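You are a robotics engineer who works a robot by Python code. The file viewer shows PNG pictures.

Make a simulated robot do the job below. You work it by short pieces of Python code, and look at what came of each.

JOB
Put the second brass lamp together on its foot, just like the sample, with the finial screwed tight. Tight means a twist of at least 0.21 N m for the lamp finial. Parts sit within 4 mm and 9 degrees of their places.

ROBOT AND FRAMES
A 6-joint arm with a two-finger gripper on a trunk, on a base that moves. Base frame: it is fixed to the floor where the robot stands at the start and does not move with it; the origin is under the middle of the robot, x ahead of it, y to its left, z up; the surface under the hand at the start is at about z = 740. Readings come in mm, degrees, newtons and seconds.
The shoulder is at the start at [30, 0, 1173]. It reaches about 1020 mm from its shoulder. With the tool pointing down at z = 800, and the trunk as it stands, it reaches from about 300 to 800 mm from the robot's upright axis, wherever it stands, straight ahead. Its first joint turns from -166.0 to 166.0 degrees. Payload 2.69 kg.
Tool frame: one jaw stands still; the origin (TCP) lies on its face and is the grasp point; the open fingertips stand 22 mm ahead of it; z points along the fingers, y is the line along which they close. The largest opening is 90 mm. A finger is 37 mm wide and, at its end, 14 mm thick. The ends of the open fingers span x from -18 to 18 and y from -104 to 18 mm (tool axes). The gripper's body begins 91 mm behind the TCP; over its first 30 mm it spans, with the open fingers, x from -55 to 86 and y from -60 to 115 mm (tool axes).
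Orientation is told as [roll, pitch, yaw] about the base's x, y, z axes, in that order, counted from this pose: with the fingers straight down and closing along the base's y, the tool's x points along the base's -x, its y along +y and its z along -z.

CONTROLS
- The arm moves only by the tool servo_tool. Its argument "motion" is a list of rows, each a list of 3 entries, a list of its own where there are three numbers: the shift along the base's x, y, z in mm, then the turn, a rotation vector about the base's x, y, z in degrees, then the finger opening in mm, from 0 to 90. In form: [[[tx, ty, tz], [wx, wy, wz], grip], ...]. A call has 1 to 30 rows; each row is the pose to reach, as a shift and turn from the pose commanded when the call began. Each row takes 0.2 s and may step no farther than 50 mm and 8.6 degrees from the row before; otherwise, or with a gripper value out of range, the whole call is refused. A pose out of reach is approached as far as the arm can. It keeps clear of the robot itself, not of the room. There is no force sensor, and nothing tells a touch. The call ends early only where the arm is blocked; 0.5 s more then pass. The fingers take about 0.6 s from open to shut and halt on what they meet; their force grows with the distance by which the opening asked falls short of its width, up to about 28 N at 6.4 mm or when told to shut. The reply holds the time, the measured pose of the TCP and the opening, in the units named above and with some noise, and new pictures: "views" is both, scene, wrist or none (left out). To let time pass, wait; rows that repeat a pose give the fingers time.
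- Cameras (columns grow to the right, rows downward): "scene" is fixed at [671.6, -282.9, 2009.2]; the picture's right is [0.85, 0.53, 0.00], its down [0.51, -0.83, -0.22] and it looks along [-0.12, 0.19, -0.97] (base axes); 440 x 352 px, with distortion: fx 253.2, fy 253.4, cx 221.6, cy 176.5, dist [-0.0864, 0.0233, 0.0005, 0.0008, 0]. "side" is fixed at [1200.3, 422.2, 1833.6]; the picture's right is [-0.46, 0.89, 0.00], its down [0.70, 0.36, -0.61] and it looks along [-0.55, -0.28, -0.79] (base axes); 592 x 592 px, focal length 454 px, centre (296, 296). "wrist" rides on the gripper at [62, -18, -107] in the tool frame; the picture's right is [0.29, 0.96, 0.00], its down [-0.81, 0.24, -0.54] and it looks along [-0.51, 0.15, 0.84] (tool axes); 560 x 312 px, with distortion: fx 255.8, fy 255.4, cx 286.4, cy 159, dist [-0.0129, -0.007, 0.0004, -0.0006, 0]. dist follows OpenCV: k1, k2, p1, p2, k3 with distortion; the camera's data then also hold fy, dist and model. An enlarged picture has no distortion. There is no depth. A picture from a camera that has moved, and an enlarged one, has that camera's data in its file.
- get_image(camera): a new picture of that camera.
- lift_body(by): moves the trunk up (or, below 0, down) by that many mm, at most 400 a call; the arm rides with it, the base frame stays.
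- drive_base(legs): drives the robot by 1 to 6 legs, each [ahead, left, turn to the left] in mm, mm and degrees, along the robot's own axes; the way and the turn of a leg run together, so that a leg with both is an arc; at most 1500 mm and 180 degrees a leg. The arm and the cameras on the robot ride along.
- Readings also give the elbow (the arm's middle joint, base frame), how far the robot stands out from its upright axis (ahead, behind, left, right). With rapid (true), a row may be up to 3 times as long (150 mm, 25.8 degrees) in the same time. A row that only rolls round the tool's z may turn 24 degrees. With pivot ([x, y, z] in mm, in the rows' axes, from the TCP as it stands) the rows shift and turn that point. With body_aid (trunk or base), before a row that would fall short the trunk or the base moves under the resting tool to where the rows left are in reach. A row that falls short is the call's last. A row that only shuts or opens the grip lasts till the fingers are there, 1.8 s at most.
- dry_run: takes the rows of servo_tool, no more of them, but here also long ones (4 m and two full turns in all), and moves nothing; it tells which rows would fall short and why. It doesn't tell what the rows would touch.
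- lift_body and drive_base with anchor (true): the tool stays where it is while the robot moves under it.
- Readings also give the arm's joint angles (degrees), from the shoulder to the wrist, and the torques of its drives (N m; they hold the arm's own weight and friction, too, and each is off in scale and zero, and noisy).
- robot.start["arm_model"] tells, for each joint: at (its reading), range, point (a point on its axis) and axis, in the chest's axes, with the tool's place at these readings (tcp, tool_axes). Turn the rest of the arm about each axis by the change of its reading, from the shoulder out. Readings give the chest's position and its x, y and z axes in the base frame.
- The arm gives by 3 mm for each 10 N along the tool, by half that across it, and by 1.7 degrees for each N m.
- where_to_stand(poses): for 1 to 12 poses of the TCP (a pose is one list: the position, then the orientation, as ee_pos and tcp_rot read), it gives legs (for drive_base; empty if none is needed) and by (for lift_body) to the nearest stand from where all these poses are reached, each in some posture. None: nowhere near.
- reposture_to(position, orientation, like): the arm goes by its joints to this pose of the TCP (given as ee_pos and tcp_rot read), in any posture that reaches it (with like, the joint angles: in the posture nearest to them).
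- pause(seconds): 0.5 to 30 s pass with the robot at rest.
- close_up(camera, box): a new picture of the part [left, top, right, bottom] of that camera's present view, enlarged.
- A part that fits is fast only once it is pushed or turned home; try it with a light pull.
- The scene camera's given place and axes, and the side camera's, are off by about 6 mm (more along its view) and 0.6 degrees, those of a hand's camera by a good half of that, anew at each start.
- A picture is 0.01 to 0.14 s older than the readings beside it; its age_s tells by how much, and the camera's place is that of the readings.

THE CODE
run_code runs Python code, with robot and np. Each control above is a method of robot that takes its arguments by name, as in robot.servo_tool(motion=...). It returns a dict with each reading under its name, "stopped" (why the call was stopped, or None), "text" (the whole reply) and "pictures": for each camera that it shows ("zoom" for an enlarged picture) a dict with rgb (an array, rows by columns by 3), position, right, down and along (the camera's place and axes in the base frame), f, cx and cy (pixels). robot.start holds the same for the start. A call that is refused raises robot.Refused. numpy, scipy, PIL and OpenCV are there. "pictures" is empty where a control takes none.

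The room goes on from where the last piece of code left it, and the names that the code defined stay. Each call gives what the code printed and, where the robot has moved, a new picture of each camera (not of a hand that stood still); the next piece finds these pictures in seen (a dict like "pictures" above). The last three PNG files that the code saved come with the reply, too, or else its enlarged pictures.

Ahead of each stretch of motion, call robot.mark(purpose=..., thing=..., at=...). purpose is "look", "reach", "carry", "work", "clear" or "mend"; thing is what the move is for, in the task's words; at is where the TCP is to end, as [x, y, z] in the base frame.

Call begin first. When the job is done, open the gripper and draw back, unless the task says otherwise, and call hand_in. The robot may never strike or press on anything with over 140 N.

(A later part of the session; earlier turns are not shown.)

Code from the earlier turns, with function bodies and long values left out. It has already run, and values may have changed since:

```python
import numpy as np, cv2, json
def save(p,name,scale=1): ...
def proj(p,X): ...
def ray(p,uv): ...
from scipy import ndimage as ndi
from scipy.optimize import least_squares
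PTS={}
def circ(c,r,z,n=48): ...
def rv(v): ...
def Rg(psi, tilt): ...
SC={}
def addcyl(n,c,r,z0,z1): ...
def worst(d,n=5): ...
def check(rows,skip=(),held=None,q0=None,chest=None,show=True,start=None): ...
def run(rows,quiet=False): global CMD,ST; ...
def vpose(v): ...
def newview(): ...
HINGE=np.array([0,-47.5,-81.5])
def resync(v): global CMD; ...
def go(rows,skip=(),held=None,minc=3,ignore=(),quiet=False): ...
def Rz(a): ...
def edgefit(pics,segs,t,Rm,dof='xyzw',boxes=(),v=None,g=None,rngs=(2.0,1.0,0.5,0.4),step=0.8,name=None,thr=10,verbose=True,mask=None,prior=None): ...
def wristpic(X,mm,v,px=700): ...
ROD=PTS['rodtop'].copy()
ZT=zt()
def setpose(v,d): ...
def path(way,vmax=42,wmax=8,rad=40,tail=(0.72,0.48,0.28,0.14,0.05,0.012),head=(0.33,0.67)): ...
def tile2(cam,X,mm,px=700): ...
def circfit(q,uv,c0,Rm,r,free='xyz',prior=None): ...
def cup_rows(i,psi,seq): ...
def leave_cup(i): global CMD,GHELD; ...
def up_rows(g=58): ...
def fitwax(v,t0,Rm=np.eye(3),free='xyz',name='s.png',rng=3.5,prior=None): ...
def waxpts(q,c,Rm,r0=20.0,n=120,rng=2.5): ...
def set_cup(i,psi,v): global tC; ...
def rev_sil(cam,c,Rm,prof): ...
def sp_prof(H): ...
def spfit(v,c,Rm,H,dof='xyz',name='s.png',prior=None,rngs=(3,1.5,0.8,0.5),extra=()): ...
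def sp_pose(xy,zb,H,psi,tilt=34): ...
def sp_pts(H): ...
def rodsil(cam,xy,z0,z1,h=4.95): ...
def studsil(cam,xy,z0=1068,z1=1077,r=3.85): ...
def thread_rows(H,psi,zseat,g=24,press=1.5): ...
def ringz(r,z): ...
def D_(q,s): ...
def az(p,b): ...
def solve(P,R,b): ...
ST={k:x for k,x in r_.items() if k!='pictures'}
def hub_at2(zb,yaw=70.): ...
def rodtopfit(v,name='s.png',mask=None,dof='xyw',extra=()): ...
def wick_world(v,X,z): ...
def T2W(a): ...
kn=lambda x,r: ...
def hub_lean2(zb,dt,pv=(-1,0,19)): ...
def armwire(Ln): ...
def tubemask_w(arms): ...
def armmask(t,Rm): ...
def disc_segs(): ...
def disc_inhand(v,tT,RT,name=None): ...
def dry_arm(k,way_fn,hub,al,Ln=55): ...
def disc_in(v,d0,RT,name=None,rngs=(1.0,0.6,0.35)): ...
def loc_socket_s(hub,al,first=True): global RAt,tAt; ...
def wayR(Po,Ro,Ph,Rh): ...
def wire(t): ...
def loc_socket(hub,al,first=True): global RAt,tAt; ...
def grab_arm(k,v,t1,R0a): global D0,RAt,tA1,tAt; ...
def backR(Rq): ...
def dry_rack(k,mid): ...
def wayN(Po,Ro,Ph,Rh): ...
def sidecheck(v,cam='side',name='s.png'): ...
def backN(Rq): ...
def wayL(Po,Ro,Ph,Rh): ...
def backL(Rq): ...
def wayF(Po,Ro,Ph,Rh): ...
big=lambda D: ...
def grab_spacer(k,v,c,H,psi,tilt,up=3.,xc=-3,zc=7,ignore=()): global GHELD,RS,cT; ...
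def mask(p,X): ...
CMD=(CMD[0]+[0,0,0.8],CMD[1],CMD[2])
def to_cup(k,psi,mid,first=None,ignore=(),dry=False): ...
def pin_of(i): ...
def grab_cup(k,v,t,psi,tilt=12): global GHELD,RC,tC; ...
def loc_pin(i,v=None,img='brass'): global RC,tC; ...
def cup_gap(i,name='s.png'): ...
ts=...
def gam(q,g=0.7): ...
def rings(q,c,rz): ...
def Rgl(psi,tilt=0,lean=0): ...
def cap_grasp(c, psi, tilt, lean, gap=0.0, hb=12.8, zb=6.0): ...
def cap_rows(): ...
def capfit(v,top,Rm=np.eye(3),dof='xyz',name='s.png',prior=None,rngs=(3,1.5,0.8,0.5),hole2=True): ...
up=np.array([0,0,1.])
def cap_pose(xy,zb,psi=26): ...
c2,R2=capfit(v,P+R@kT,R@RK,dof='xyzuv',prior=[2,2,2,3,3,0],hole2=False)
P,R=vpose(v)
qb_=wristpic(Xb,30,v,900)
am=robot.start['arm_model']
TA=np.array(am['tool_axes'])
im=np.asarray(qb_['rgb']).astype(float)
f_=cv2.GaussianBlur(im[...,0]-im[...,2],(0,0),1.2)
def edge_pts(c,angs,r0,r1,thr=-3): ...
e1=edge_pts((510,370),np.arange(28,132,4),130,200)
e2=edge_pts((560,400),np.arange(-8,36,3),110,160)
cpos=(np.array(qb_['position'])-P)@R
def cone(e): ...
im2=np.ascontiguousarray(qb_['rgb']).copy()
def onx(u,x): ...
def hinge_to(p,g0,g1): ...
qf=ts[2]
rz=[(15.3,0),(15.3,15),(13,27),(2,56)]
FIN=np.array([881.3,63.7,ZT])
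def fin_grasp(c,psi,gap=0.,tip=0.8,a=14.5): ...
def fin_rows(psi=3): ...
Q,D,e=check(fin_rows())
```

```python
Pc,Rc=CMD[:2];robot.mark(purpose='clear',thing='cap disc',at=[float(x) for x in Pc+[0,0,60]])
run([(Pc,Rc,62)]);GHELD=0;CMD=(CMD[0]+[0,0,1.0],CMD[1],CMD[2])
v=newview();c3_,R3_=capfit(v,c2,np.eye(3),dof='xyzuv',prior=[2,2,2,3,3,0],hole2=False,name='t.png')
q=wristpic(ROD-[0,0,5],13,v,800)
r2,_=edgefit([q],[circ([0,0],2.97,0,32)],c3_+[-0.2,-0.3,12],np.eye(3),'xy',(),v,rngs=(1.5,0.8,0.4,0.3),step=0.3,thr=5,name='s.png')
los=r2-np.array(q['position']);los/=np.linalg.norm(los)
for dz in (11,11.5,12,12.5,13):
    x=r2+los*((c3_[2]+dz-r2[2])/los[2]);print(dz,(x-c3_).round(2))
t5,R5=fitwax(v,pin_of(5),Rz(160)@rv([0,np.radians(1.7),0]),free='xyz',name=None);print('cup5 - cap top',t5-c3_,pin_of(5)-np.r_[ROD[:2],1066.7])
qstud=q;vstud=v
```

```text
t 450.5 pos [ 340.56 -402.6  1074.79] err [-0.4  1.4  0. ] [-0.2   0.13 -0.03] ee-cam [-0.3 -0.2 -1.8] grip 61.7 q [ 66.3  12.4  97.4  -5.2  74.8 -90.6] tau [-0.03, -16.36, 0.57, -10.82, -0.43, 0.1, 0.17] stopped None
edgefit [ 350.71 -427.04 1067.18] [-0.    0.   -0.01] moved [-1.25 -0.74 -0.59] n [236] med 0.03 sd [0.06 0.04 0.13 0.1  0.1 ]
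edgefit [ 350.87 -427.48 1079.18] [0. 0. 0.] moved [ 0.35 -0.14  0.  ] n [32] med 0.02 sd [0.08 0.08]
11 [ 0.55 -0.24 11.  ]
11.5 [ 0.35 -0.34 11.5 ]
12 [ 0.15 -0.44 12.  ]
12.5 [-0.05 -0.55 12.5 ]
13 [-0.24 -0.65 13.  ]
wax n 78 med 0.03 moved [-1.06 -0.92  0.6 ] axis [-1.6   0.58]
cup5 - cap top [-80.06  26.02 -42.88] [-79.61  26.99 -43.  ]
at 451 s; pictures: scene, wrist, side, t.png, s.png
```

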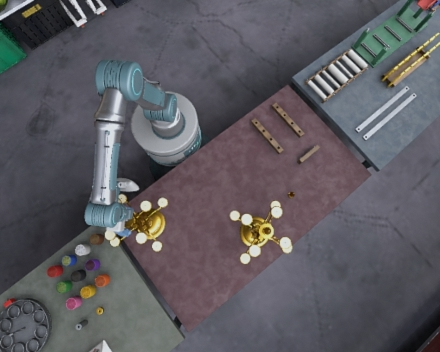

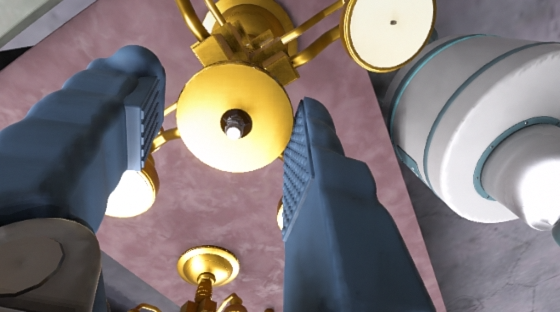

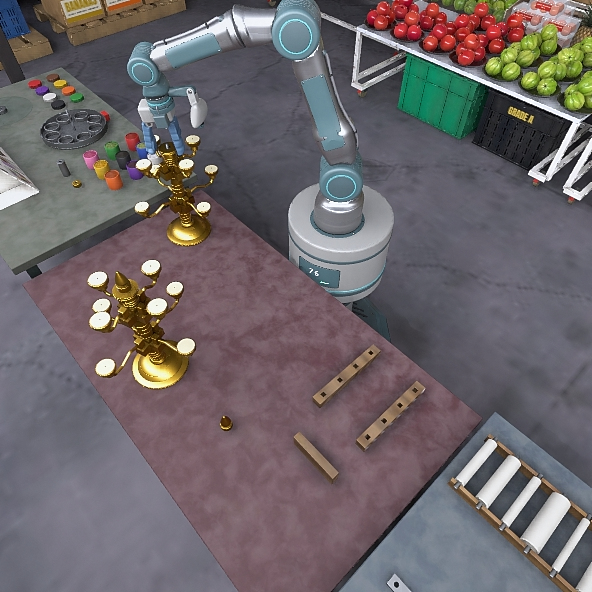

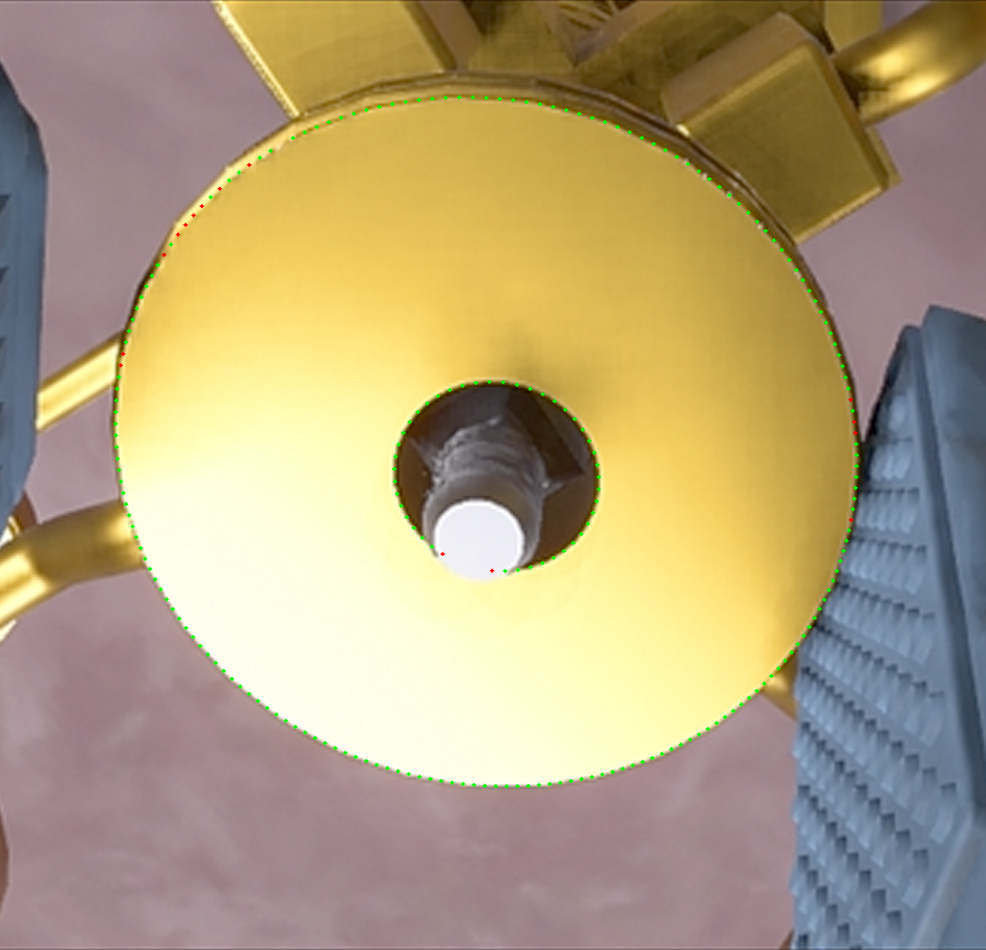

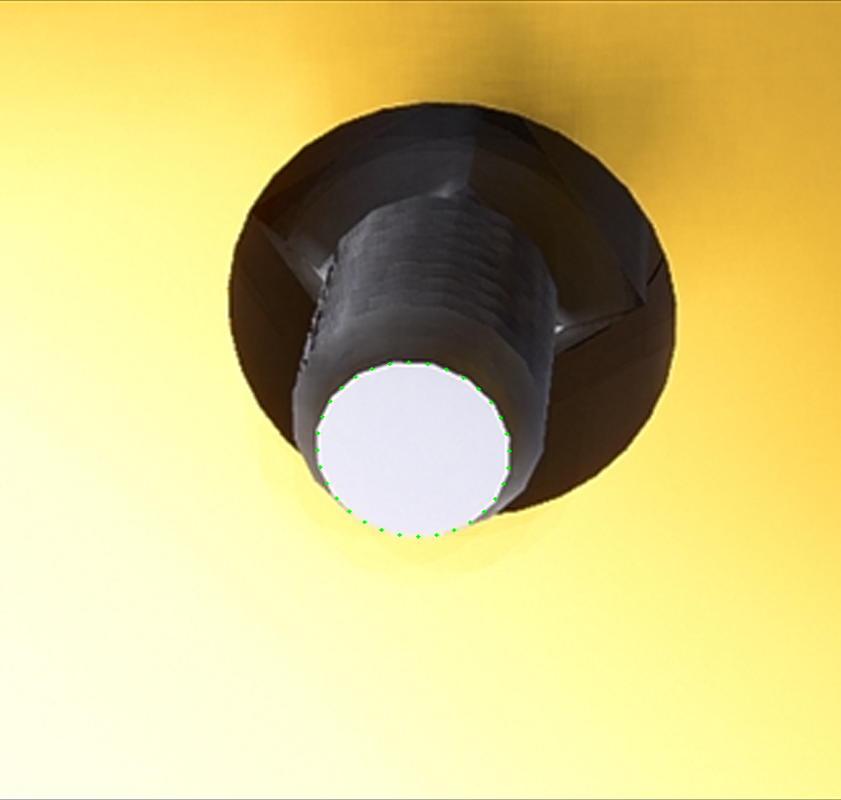

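```python
CAP2ROD=np.array([0.15,-0.44,12.0])
robot.mark(purpose='reach',thing='finial',at=[float(x) for x in fin_grasp(FIN,3)[0]])
go(fin_rows(),ignore=[('capon','fix'),('capon','mov')],minc=4)
v=newview();qfin=wristpic(FIN+[0,0,25],34,v,950);save(gam(qfin,0.7),'s.png');vfin=v
```

```text
29 rows; ikerr 0.0 lim 31 maxdq 7 min|q6| 60 end q [-4. 59. 61.  0. 60.  1.] [('capon', 'fix', 0.9), ('fin', 'fix', 5.8), ('capon', 'mov', 7.8), ('fin', 'mov', 10.1), ('spAon', 'fix', 12.6)]
t 457.4 pos [879.99  85.41 793.26] err [-0.2  0.2  0.7] [-0.06  0.01  0.11] ee-cam [ 0.   0.9 -0.8] grip 46.0 q [-3.8 58.3 62.6  0.  58.8  0.5] tau [0.63, -31.81, 0.97, -9.94, -0.09, -0.1, 0.1] stopped None
at 457 s; pictures: scene, wrist, side, s.png
```

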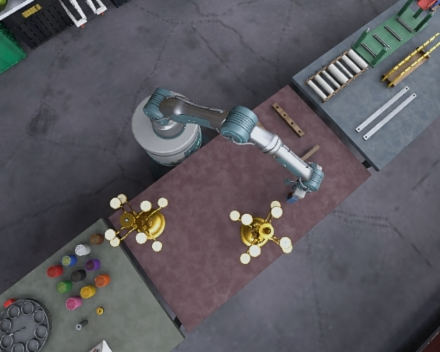

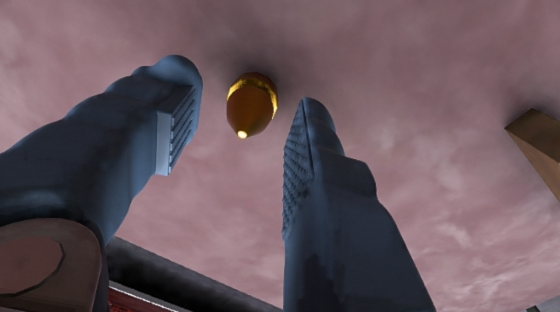

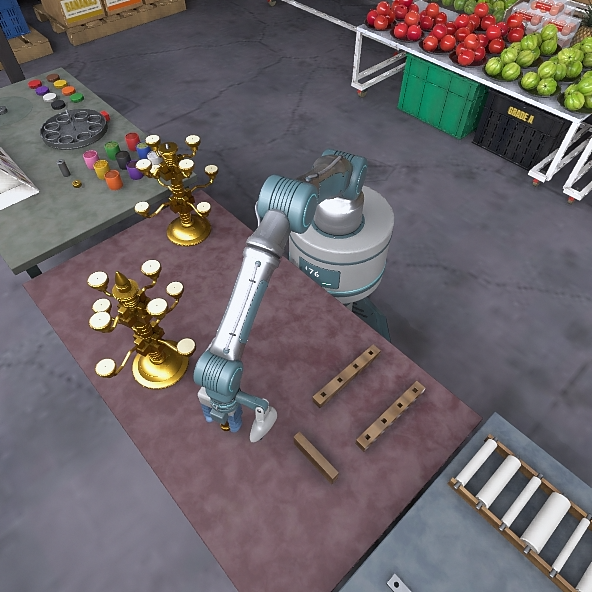

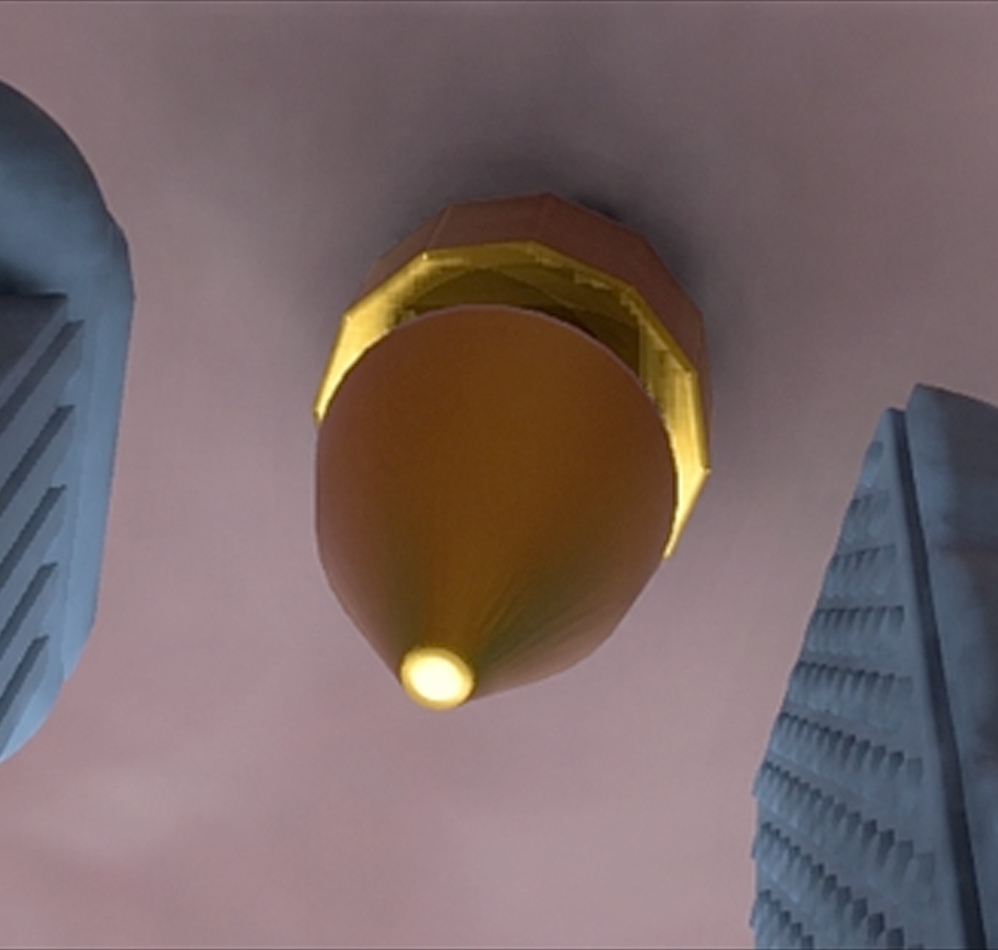

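```python
top=np.array([(315,415),(343,317),(424,253),(533,241),(634,287),(696,371),(710,468),(669,557)],float)
bot=np.array([(447,207),(549,194),(643,237),(702,315)],float)
for N in (10,12):
  for sg in (1,-1):
    best=None
    for y0 in range(0,360,30):
        def f(x):
            c=np.array([x[0],x[1],ZT]);a=np.radians(x[2]+sg*360/N*np.arange(8))
            T_=c+np.c_[x[3]*np.cos(a),x[3]*np.sin(a),np.full(8,x[4])];B_=(T_-[0,0,x[4]])[2:6]
            return np.r_[(proj(qfin,T_)-top).ravel(),(proj(qfin,B_)-bot).ravel()]
        s=least_squares(f,[881,64,y0,15,14])
        if s.x[3]>0 and (best is None or s.cost<best.cost): best=s
    print(N,sg,best.x.round(2),np.sqrt(2*best.cost/24))
```

```text
10 1 [865.74  63.73 229.16   5.64  39.04] 100.58280230875675
10 -1 [880.58  63.23 301.72  14.2   11.06] 15.911882944019267
12 1 [864.16  63.85 250.68   7.08  38.91] 94.94435429981667
12 -1 [882.59  63.12 281.13  15.34  13.56] 1.5305590671208527
at 457 s; pictures: none, as the robot has not moved
```

```python
cF=np.array([882.59,63.12,ZT])
cam=np.array(qfin['position'])
def on_axis(u,c):
    d_=np.array(ray(qfin,np.array(u,float)));t_=((c-cam)[:2]@d_[:2])/(d_[:2]@d_[:2]);X_=cam+t_*d_;return X_[2]-ZT,np.linalg.norm((X_-c)[:2])
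print('tip',on_axis((438,677),cF))
arc_=np.array([(322,420),(345,372),(400,324),(480,305),(560,322),(625,367),(665,425)],float)
c_,rr,_,e=circfit(qfin,arc_,cF+[0,0,26],np.eye(3),13,free='zr');print(c_[2]-ZT,rr,e)
def sil_pt(u,c):
    d_=np.array(ray(qfin,np.array(u,float)));t_=((c-cam)[:2]@d_[:2])/(d_[:2]@d_[:2]);return on_axis(u,c)
ims=dict(gam(qfin,0.7))
def fin_segs(cam,c,Rm,prof,Rb=15.4,hb=13.6):
    a=np.radians(30*np.arange(13));poly=np.c_[Rb*np.cos(a),Rb*np.sin(a),np.zeros(13)]
    return [poly,poly+[0,0,hb]]+[circ([0,0],r,z,48) for r,z in prof]+rev_sil(cam,c,Rm,list(zip(prof[:-1],prof[1:])))
prof=[(13,26),(10.3,40),(2,56)]
Rm=Rz(11.13);save(D_(ims,[s@Rm.T+cF for s in fin_segs(cam,cF,Rm,prof)]),'s.png')
```

```text
tip (np.float64(53.30068089030783), np.float64(0.0008238704006974654))
23.15708196727894 13.32831559079611 0.10036000001184142
at 457 s; pictures: s.png
```

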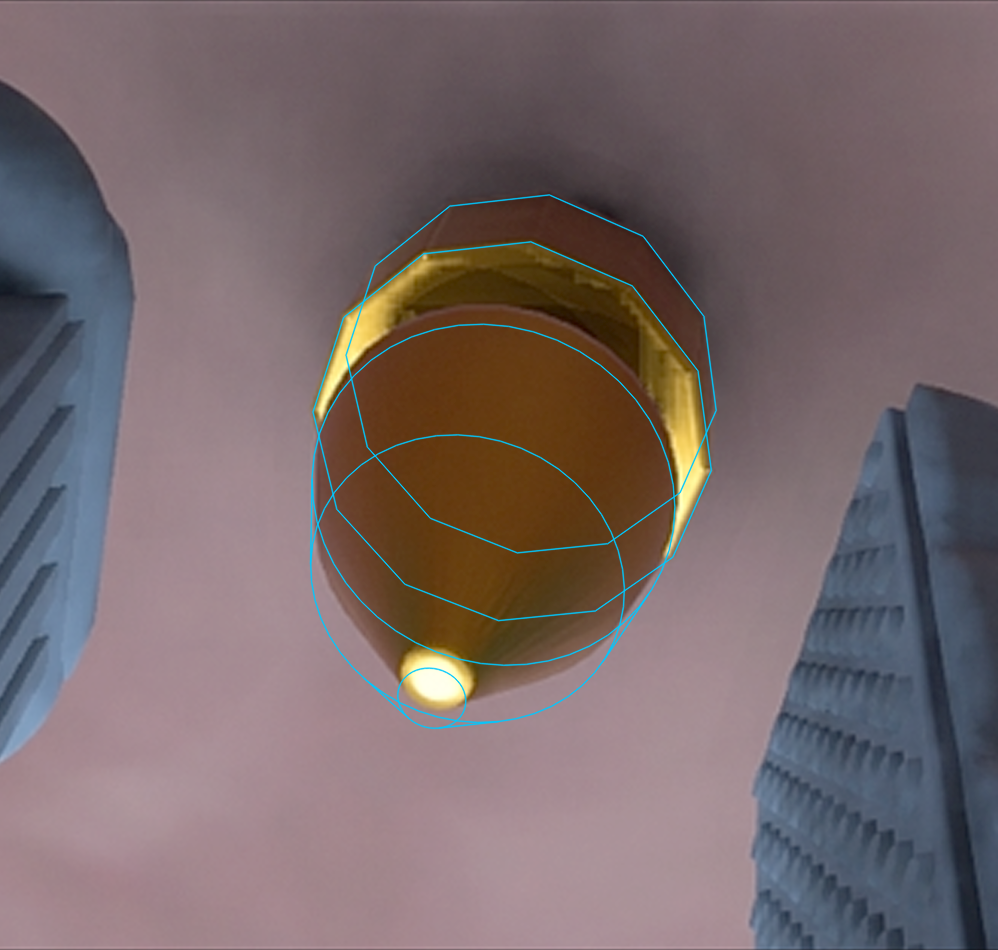

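```python
save(gam(qf,0.6)['rgb'][180:480,170:450],'s.png',3.2)
```

```text
at 457 s; pictures: s.png
```

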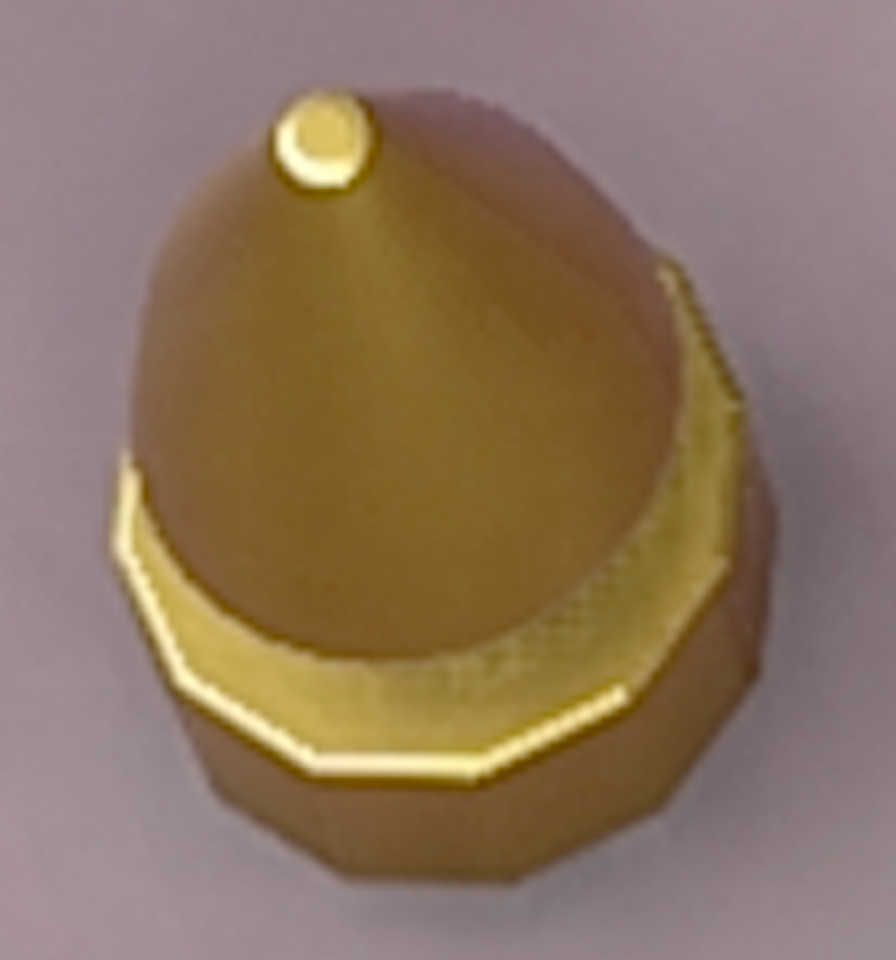

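```python
cv_=lambda a:(np.array(a,float)+0.5)/3.2-0.5+[170,180]
stop=cv_([(110,545),(175,690),(308,778),(478,783),(632,703),(730,566),(744,402),(676,262)])
sbot=cv_([(213,797),(342,882),(516,883),(663,808),(760,674),(778,515)]);stip=cv_([(324,137)])
sarc=cv_([(137,480),(175,562),(255,632),(380,660),(520,628),(620,540),(678,420)])
best=None
for k0 in range(12):
  for sg in (1,-1):
    def f(x):
        cw=np.array([x[0],x[1],ZT+x[2]]);cs=np.array([x[3],x[4],ZT]);yaw,Rb,hb,ht,r1,z1=x[5:]
        def ring(c,a): return c+np.c_[Rb*np.cos(np.radians(a)),Rb*np.sin(np.radians(a)),np.full(len(a),hb)]
        Tw=ring(cw,yaw-30*np.arange(8));Ts=ring(cs,yaw+30*k0+sg*30*np.arange(8))
        def arcres(q,uv,c):
            Dd=np.array([ray(q,u) for u in uv]);o=np.array(q['position']);X_=o+Dd*((c[2]+z1-o[2])/Dd[:,2])[:,None];return np.linalg.norm((X_-c)[:,:2],axis=1)-r1
        return np.r_[(proj(qfin,Tw)-top).ravel()/13,(proj(qfin,Tw[2:6]-[0,0,hb])-bot).ravel()/13,(proj(qfin,cw+[0,0,ht])-[438,677]).ravel()/13*2,
            (proj(qf,Ts)-stop).ravel()/6.7,(proj(qf,Ts[1:7]-[0,0,hb])-sbot).ravel()/6.7,(proj(qf,cs+[0,0,ht])-stip).ravel()/6.7*2,arcres(qfin,arc_,cw),arcres(qf,sarc,cs)]
    s=least_squares(f,[882.6,63.1,0,881,64,281,15.3,14,54,13,24])
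    if best is None or s.cost<best.cost: best=s
print(best.x.round(2),np.sqrt(2*best.cost/len(best.fun)));print(np.sqrt(np.diag(np.linalg.inv(best.jac.T@best.jac))).round(2)*0.15)
```

```text
[881.67  63.1    2.48 881.01  62.7  280.89  15.12  13.25  52.52  13.    22.78] 0.1280241260095412
[0.16 0.03 0.43 0.05 0.05 0.13 0.04 0.17 0.19 0.07 0.31]
at 457 s; pictures: none, as the robot has not moved
```

```python
FRB,FHB,FHT=15.15,13.4,52.5
cF=np.array([881.67,63.1,ZT]);setpose(v,np.array([0,0,2.48]));resync(v)
SC.pop('fin');addcyl('fin',cF[:2],15.1,ZT,ZT+14);addcyl('fin2',cF[:2],13,ZT+14,ZT+52)
psiF=-4.1;Pq,Rq=fin_grasp(cF,psiF,gap=-0.3,tip=0.1,a=14.6);ey=Rq[:,1];o=CMD[0]-Pq;h=o[2];lat=o-h*up;print(o)
rows=[(Pq+h*0.82*up+0.85*lat,Rg(1.2,0),46),(Pq+h*0.55*up+5*ey,Rg(-1.8,0),44),(Pq+h*0.28*up+3.8*ey,Rg(-3.6,0),42),(Pq+3.2*up+2.2*ey,Rq,39),(Pq+0.6*up+0.7*ey,Rq,36),(Pq,Rq,31),(Pq,Rq,18)]
GHELD=30;go(rows,skip=['fin','fin2'],minc=-0.2);SC.pop('fin');SC.pop('fin2')
def finfit(v,c,Rm,dof='xyzw',name='s.png',prior=None,rngs=(2.5,1.2,0.6,0.4),verbose=True,bottom=True):
    q=wristpic(c+Rm[:,2]*22,32,v,950);cam=np.array(q['position']);o=(cam-c)@Rm;a0=np.degrees(np.arctan2(o[1],o[0]))
    def poly(z,w):
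        out=[]
        for k in range(12):
            am=30*k+15
            if abs((am-a0+180)%360-180)<w:
                a=np.radians([am-15,am+15]);e=np.c_[FRB*np.cos(a),FRB*np.sin(a),[z,z]];out.append(np.array([e[0]*.9+e[1]*.1,e[0]*.1+e[1]*.9]))
        return out
    a=np.radians(a0+np.linspace(-85,85,41))
    segs=poly(FHB,100)+(poly(0.1,62) if bottom else [])+[np.c_[13*np.cos(a),13*np.sin(a),np.full(41,22.8)],circ([0,0],2.1,FHT-0.4,24)]
    return edgefit([gam(q,0.6)],segs,c,Rm,dof,(),v,rngs=rngs,step=0.4,thr=3,name=name,prior=prior,verbose=verbose)
v=newview();c1,R1=finfit(v,cF,Rz(10.9),'xyzw');c1b,R1b=finfit(v,c1,R1,'xyzuvw',name='t.png',rngs=(0.6,0.4))
P,R=vpose(v);print('bottom centre in tool',(c1-P)@R,(c1b-P)@R)
```

```text
[-2.7   8.49 28.5 ]
7 rows; ikerr 0.0 lim 56 maxdq 3 min|q6| 57 end q [-3. 62. 61.  0. 57.  7.] [('table', 'fix', 0.2), ('table', 'mov', 3.2), ('sample.L2', 'mov', 60.9), ('sample.L2', 'wrist', 62.7), ('sample.L2', 'palm', 62.7)]
t 459.5 pos [881.9   78.95 764.66] err [-0.8  1.6  2.8] [-0.07 -0.16 -0.22] ee-cam [ 0.7  0.8 -2.2] grip 28.4 q [-3.2 60.9 62.3 -0.2 56.4  7.5] tau [1.04, -31.72, 1.13, -9.53, -0.27, -0.1, 0.1] stopped None
edgefit [881.54  65.23 743.5 ] [7.83 0.   0.  ] moved [-0.13  2.13  3.7 ] n [169] med 0.10 sd [0.25 0.08 0.47 2.45]
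edgefit [881.96  65.08 742.17] [10.06  0.62 -0.26] moved [ 0.41 -0.15 -1.33] n [168] med 0.07 sd [0.22 0.12 0.74 0.22 0.27 2.06]
bottom centre in tool [ -0.31 -14.14  20.08] [ -0.74 -14.26  21.41]
at 460 s; pictures: scene, wrist, side, s.png, t.png
```

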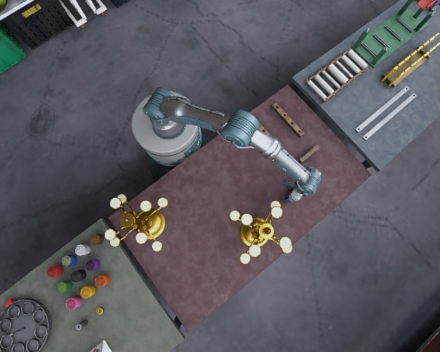

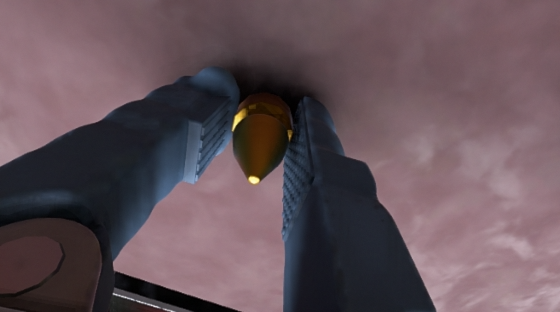

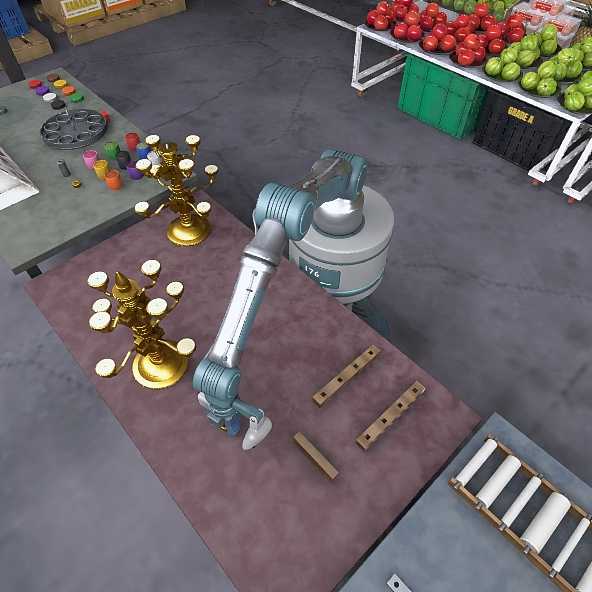

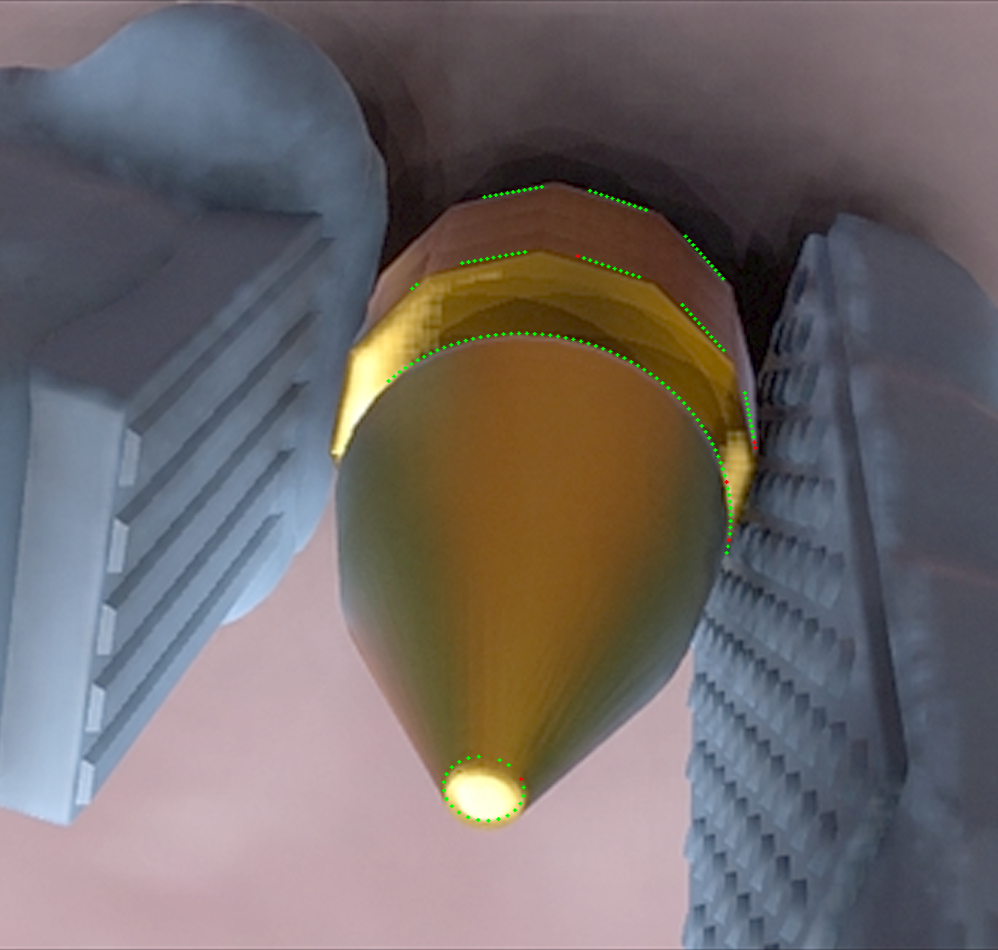

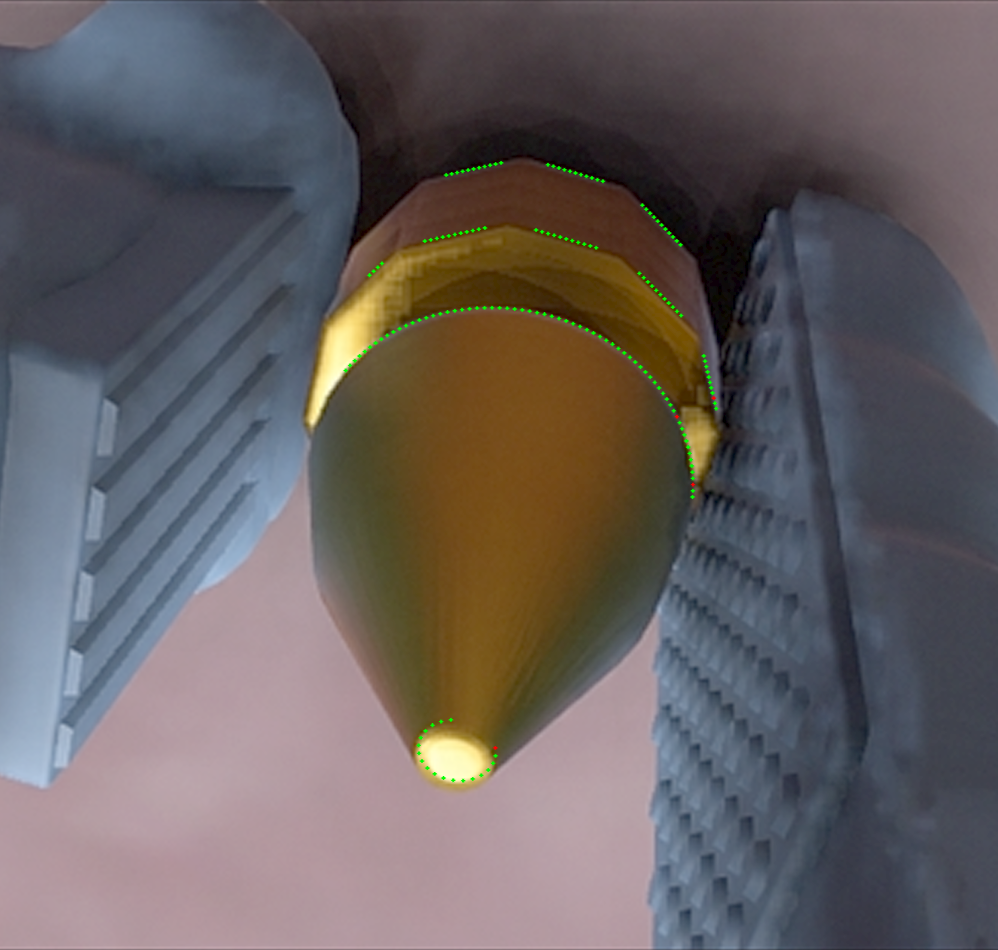

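```python
def finfit(v,c,Rm,dof='xyzw',name='s.png',prior=None,rngs=(2.0,1.0,0.5,0.35),verbose=True,bottom=True,mask=None):
    q=wristpic(c+Rm[:,2]*22,32,v,950);cam=np.array(q['position']);o=(cam-c)@Rm;a0=np.degrees(np.arctan2(o[1],o[0]))
    def poly(z,w):
        out=[]
        for k in range(12):
            am=30*k+15
            if abs((am-a0+180)%360-180)<w:
                a=np.radians([am-15,am+15]);e=np.c_[FRB*np.cos(a),FRB*np.sin(a),[z,z]];out.append(np.array([e[0]*.9+e[1]*.1,e[0]*.1+e[1]*.9]))
        return out
    a=np.radians(a0+np.linspace(-85,85,41))
    segs=poly(FHB,100)+(poly(0.1,62) if bottom else [])+[np.c_[13*np.cos(a),13*np.sin(a),np.full(41,22.8)],circ([0,0],2.15,FHT,32)]
    fh=globals()['fingerhide'];globals()['fingerhide']=lambda X,*a_,**k:np.zeros(len(X),bool)
    try: return edgefit([gam(q,0.6)],segs,c,Rm,dof,(),v,rngs=rngs,step=0.4,thr=3,name=name,prior=prior,verbose=verbose,mask=mask)
    finally: globals()['fingerhide']=fh
c1,R1=finfit(v,c1b,Rz(10.9),'xyzw',name=None);c1b,R1b=finfit(v,c1,R1,'xyzuvw',name='t.png',rngs=(0.5,0.35))
P,R=vpose(v);print('bottom centre in tool',(c1-P)@R,(c1b-P)@R,'axis in tool',R1b[:,2]@R)
```

```text
Traceback (most recent call last):
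  File "code237", line 15, in <module>
    c1,R1=finfit(v,c1b,Rz(10.9),'xyzw',name=None);c1b,R1b=finfit(v,c1,R1,'xyzuvw',name='t.png',rngs=(0.5,0.35))
          ~~~~~~^^^^^^^^^^^^^^^^^^^^^^^^^^^^^^^^^
  File "code237", line 13, in finfit
    try: return edgefit([gam(q,0.6)],segs,c,Rm,dof,(),v,rngs=rngs,step=0.4,thr=3,name=name,prior=prior,verbose=verbose,mask=mask)
                ~~~~~~~^^^^^^^^^^^^^^^^^^^^^^^^^^^^^^^^^^^^^^^^^^^^^^^^^^^^^^^^^^^^^^^^^^^^^^^^^^^^^^^^^^^^^^^^^^^^^^^^^^^^^^^^^^
ValueError: operands could not be broadcast together with shapes (233,) (10,) (233,)
at 460 s; pictures: 1207_zoom.png
```

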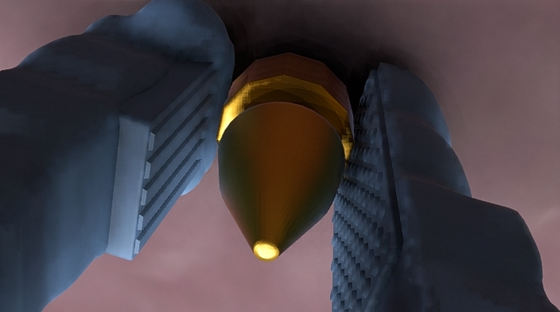

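```python
def finfit(v,c,Rm,dof='xyzw',name='s.png',prior=None,rngs=(2.0,1.0,0.5,0.35),verbose=True,bottom=True,mask=None):
    q=wristpic(c+Rm[:,2]*22,32,v,950);cam=np.array(q['position']);o=(cam-c)@Rm;a0=np.degrees(np.arctan2(o[1],o[0]))
    def poly(z,w):
        out=[]
        for k in range(12):
            am=30*k+15
            if abs((am-a0+180)%360-180)<w:
                a=np.radians([am-15,am+15]);e=np.c_[FRB*np.cos(a),FRB*np.sin(a),[z,z]];out.append(np.array([e[0]*.9+e[1]*.1,e[0]*.1+e[1]*.9]))
        return out
    a=np.radians(a0+np.linspace(-85,85,41))
    segs=poly(FHB,100)+(poly(0.1,62) if bottom else [])+[np.c_[13*np.cos(a),13*np.sin(a),np.full(41,22.8)],circ([0,0],2.15,FHT,32)]
    return edgefit([gam(q,0.6)],segs,c,Rm,dof,(),None,rngs=rngs,step=0.4,thr=3,name=name,prior=prior,verbose=verbose,mask=mask)
c1,R1=finfit(v,c1b,Rz(10.9),'xyzw',name=None,rngs=(1,0.5,0.35));c1b,R1b=finfit(v,c1,R1,'xyzuvw',name='t.png',rngs=(0.5,0.35))
P,R=vpose(v);print('bottom centre in tool',(c1-P)@R,(c1b-P)@R,'axis in tool',R1b[:,2]@R)
```

```text
edgefit [882.23  65.27 742.01] [14.76  0.    0.  ] moved [ 0.27  0.19 -0.17] n [224] med 0.11 sd [0.17 0.05 0.4  2.21]
edgefit [882.26  65.16 741.11] [10.81  0.87 -0.14] moved [ 0.03 -0.12 -0.9 ] n [240] med 0.07 sd [0.16 0.08 0.55 0.16 0.24 1.64]
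bottom centre in tool [ -0.99 -14.05  21.58] [ -1.03 -14.17  22.48] axis in tool [-0.02  0.01 -1.  ]
at 460 s; pictures: t.png
```

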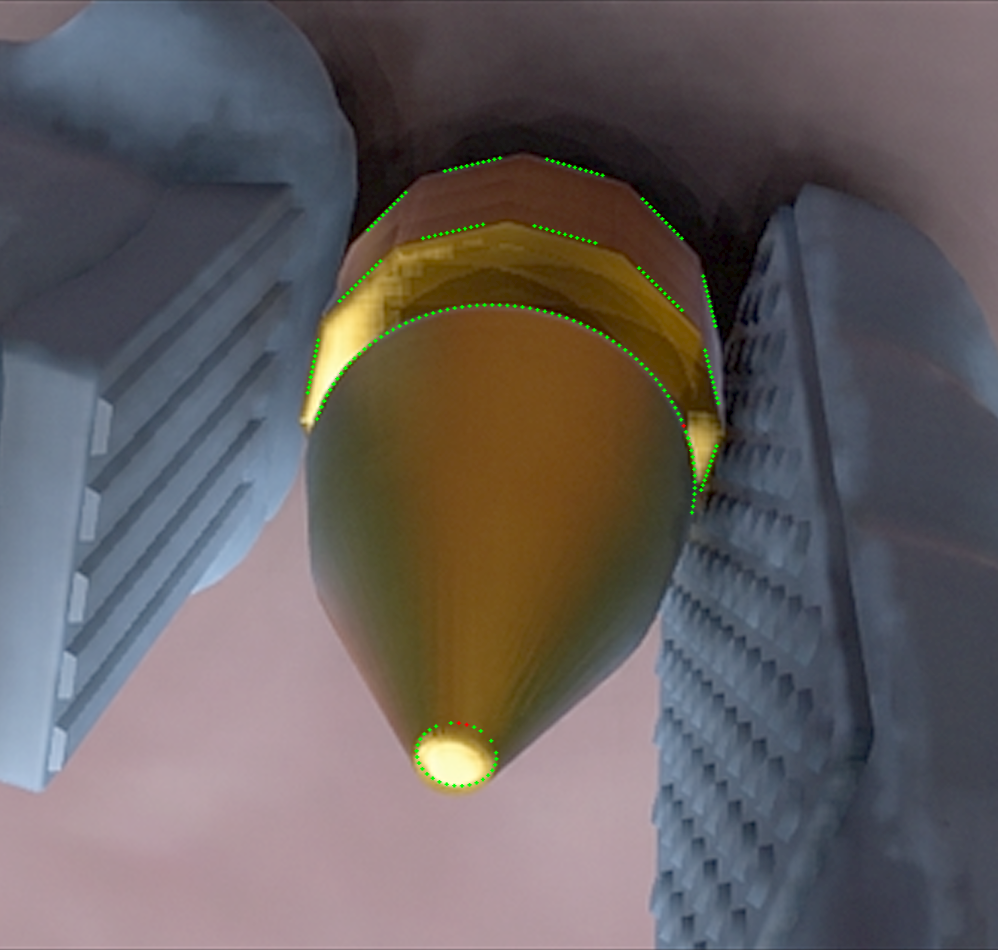

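```python
setpose(v,np.array([0,0,(P+R@np.array([-1.0,-14.1,22.0]))[2]-ZT]));P,R=vpose(v);resync(v)
fT=np.array([-1.0,-14.1,22.0]);RF=R.T@Rz(10.9)
def fin_pose(xy,zb,psi,off=(0,0,0)):
    R=Rg(psi,0);return np.r_[xy[:2],zb]-R@(fT+off),R
finpts=np.vstack([circ([0,0],r,z,16) for r,z in((15.2,0),(15.2,14),(13,23),(9,38),(2,53),(5,0))])
held=finpts@RF.T+fT
psi0=98;Ph,Rh=fin_pose(ROD,ROD[2]+10,psi0);Pc,Rc=CMD[:2]
rows=path([(Pc,Rc,18),(Pc+[-3,0,60],Rc,18),(np.array([690,40,1030.]),Rg(28,0),18),(np.array([480,-255,1150.]),Rg(75,0),18),(Ph+[0,0,28],Rh,18),(Ph,Rh,18)],vmax=42,rad=60,head=(0.15,0.4,0.72))
Q,D,e=check(rows,held=held);print(Q[::2].round(),worst(D,10))
robot.mark(purpose='carry',thing='finial',at=[float(x) for x in fin_pose(ROD,ROD[2]-2,psi0)[0]])
go(rows,held=held,ignore=[('table','held'),('table','fix'),('table','mov')],minc=6)
v=newview();P,R=vpose(v);c2,R2=finfit(v,P+R@fT,R@RF,'xyzuvw',name='t.png',rngs=(0.8,0.5,0.35));print((c2-P)@R,R2[:,2]@R)
print(ST["joints allow a turn about the tool's z of"])
```

```text
30 rows; ikerr 0.0 lim 3 maxdq 10 min|q6| 56 end q [  71.   13.   91.    0.   76. -169.] [('table', 'fix', 6.2), ('table', 'held', 6.2), ('table', 'mov', 9.2), ('rod', 'held', 9.8), ('rod', 'fix', 12.3)]
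[[  -3.   61.   62.   -0.   56.    8.]
 [  -3.   60.   61.    0.   59.    7.]
 [  -3.   51.   68.    0.   60.    3.]
 [  -2.   40.   81.    0.   59.   -7.]
 [  -1.   29.   90.    0.   61.  -17.]
 [   1.   19.   96.    0.   64.  -29.]
 [   7.   12.  101.    0.   67.  -45.]
 [  16.    7.  104.    0.   69.  -64.]
 [  26.    3.  104.    0.   73.  -84.]
 [  36.    2.  102.    0.   77. -104.]
 [  47.    3.   98.    0.   79. -124.]
 [  57.    5.   96.    0.   79. -143.]
 [  66.   10.   91.    0.   80. -161.]
 [  71.   13.   88.    0.   79. -169.]
 [  71.   13.   91.    0.   77. -169.]
 [  71.   13.   91.    0.   76. -169.]] [('table', 'fix', 6.2), ('table', 'held', 6.2), ('table', 'mov', 9.2), ('rod', 'held', 9.8), ('rod', 'fix', 12.3), ('rod', 'mov', 19.6), ('capon', 'held', 22.1), ('capon', 'fix', 22.1), ('capon', 'mov', 25.2), ('sample.L2', 'mov', 32.8)]
30 rows; ikerr 0.0 lim 3 maxdq 10 min|q6| 56 end q [  71.   13.   91.    0.   76. -169.] [('table', 'fix', 6.2), ('table', 'held', 6.2), ('table', 'mov', 9.2), ('rod', 'held', 9.8), ('rod', 'fix', 12.3)]
t 466.4 pos [ 338.35 -431.2  1113.45] err [ 0.9 -1.2  2.6] [-0.12 -0.07  0.07] ee-cam [-0.   2.3 -2.5] grip 28.4 q [  70.3   12.1   91.7    0.1   76.  -168.5] tau [0.49, -18.14, 0.96, -11.47, -0.2, 0.03, 0.2] stopped None
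edgefit [ 352.22 -427.69 1091.92] [112.2    0.27  -0.04] moved [ 0.04 -0.55  1.73] n [233] med 0.08 sd [0.09 0.18 0.68 0.29 0.17 1.87]
[ -0.44 -14.06  20.27] [-0.  0. -1.]
[340.0, 0.0]
at 466 s; pictures: scene, wrist, side, t.png
```

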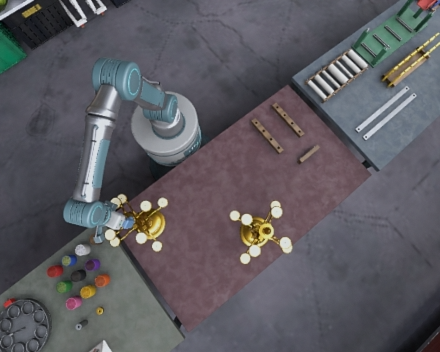

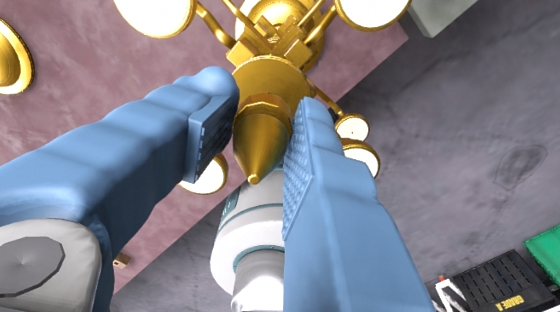

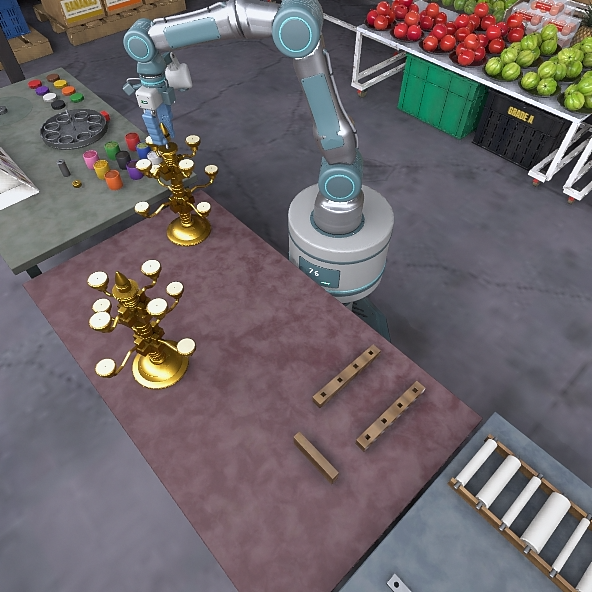

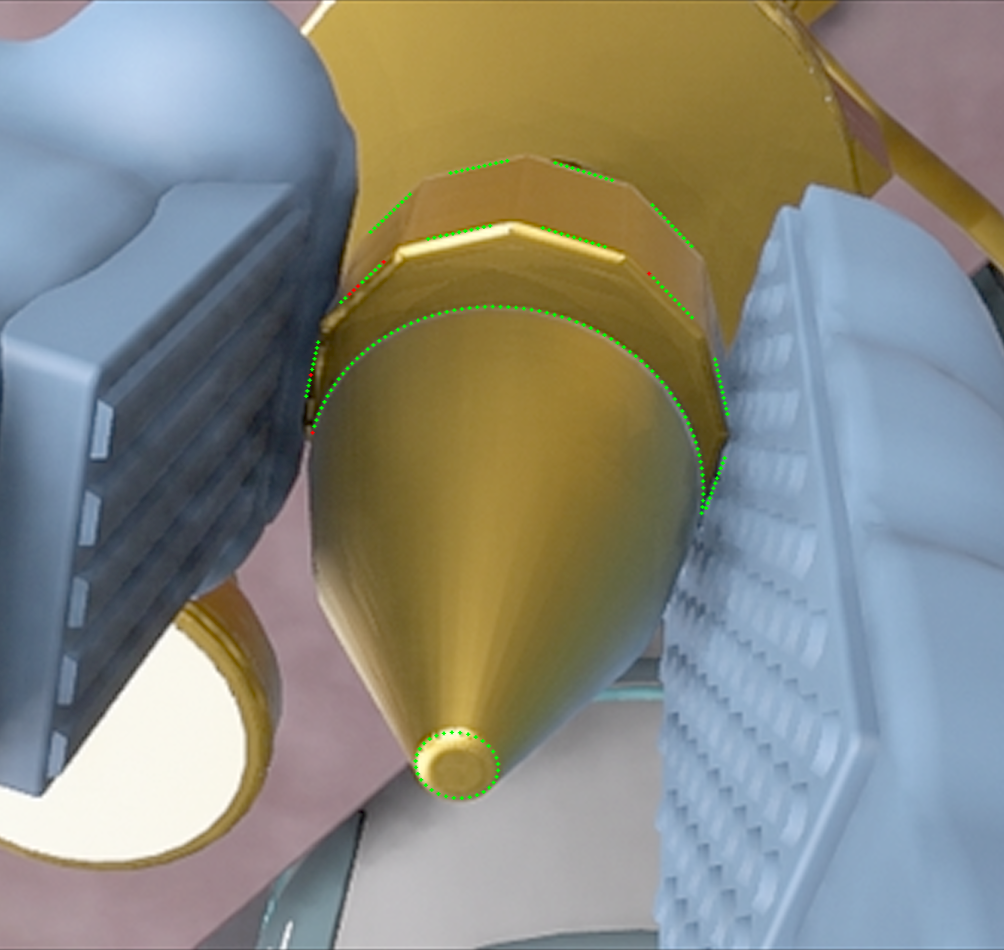

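```python
captop=ROD-CAP2ROD
def caprim(v,c,dof='xyz',name='s.png',rngs=(2.5,1.2,0.6,0.4),prior=None,w=62,verbose=True):
    P,R=vpose(v);q=wristpic(c+R[:,0]*12,30,v,950);o=np.array(q['position'])-c;a0=np.arctan2(o[1],o[0]);a=a0+np.radians(np.linspace(-w,w,61))
    return edgefit([gam(q,0.8)],[np.c_[26.93*np.cos(a),26.93*np.sin(a),np.zeros(61)]],c,np.eye(3),dof,(),v,rngs=rngs,step=0.5,thr=4,name=name,prior=prior,verbose=verbose)[0]
cc=caprim(v,captop,'xy');print(cc-captop)
for i,a in ((4,-110),(7,-20)):
    t5,R5=fitwax(v,pin_of(i),Rz(a)@rv([0,np.radians(1.7),0]),free='xyz',name=None);print(i,'cup - seat',t5-pin_of(i))
qs_=tile2('side',ROD+[0,0,5],45,700);qc_=tile2('scene',ROD+[0,0,5],45,700)
save(np.hstack([cv2.resize(np.asarray(q['rgb']),(700,700)) for q in (qs_,qc_)]),'t.png')
```

```text
edgefit [ 351.47 -427.71 1066.83] [0. 0. 0.] moved [ 0.31 -1.06  0.  ] n [58] med 0.13 sd [0.14 0.1 ]
[ 0.31 -1.06  0.  ]
wax n 52 med 0.02 moved [ 0.18 -0.48  0.51] axis [-0.58 -1.6 ]
4 cup - seat [ 0.18 -0.48  0.51]
wax n 58 med 0.04 moved [0.63 0.04 1.66] axis [ 1.6  -0.58]
7 cup - seat [0.63 0.04 1.66]
at 466 s; pictures: s.png, t.png
```

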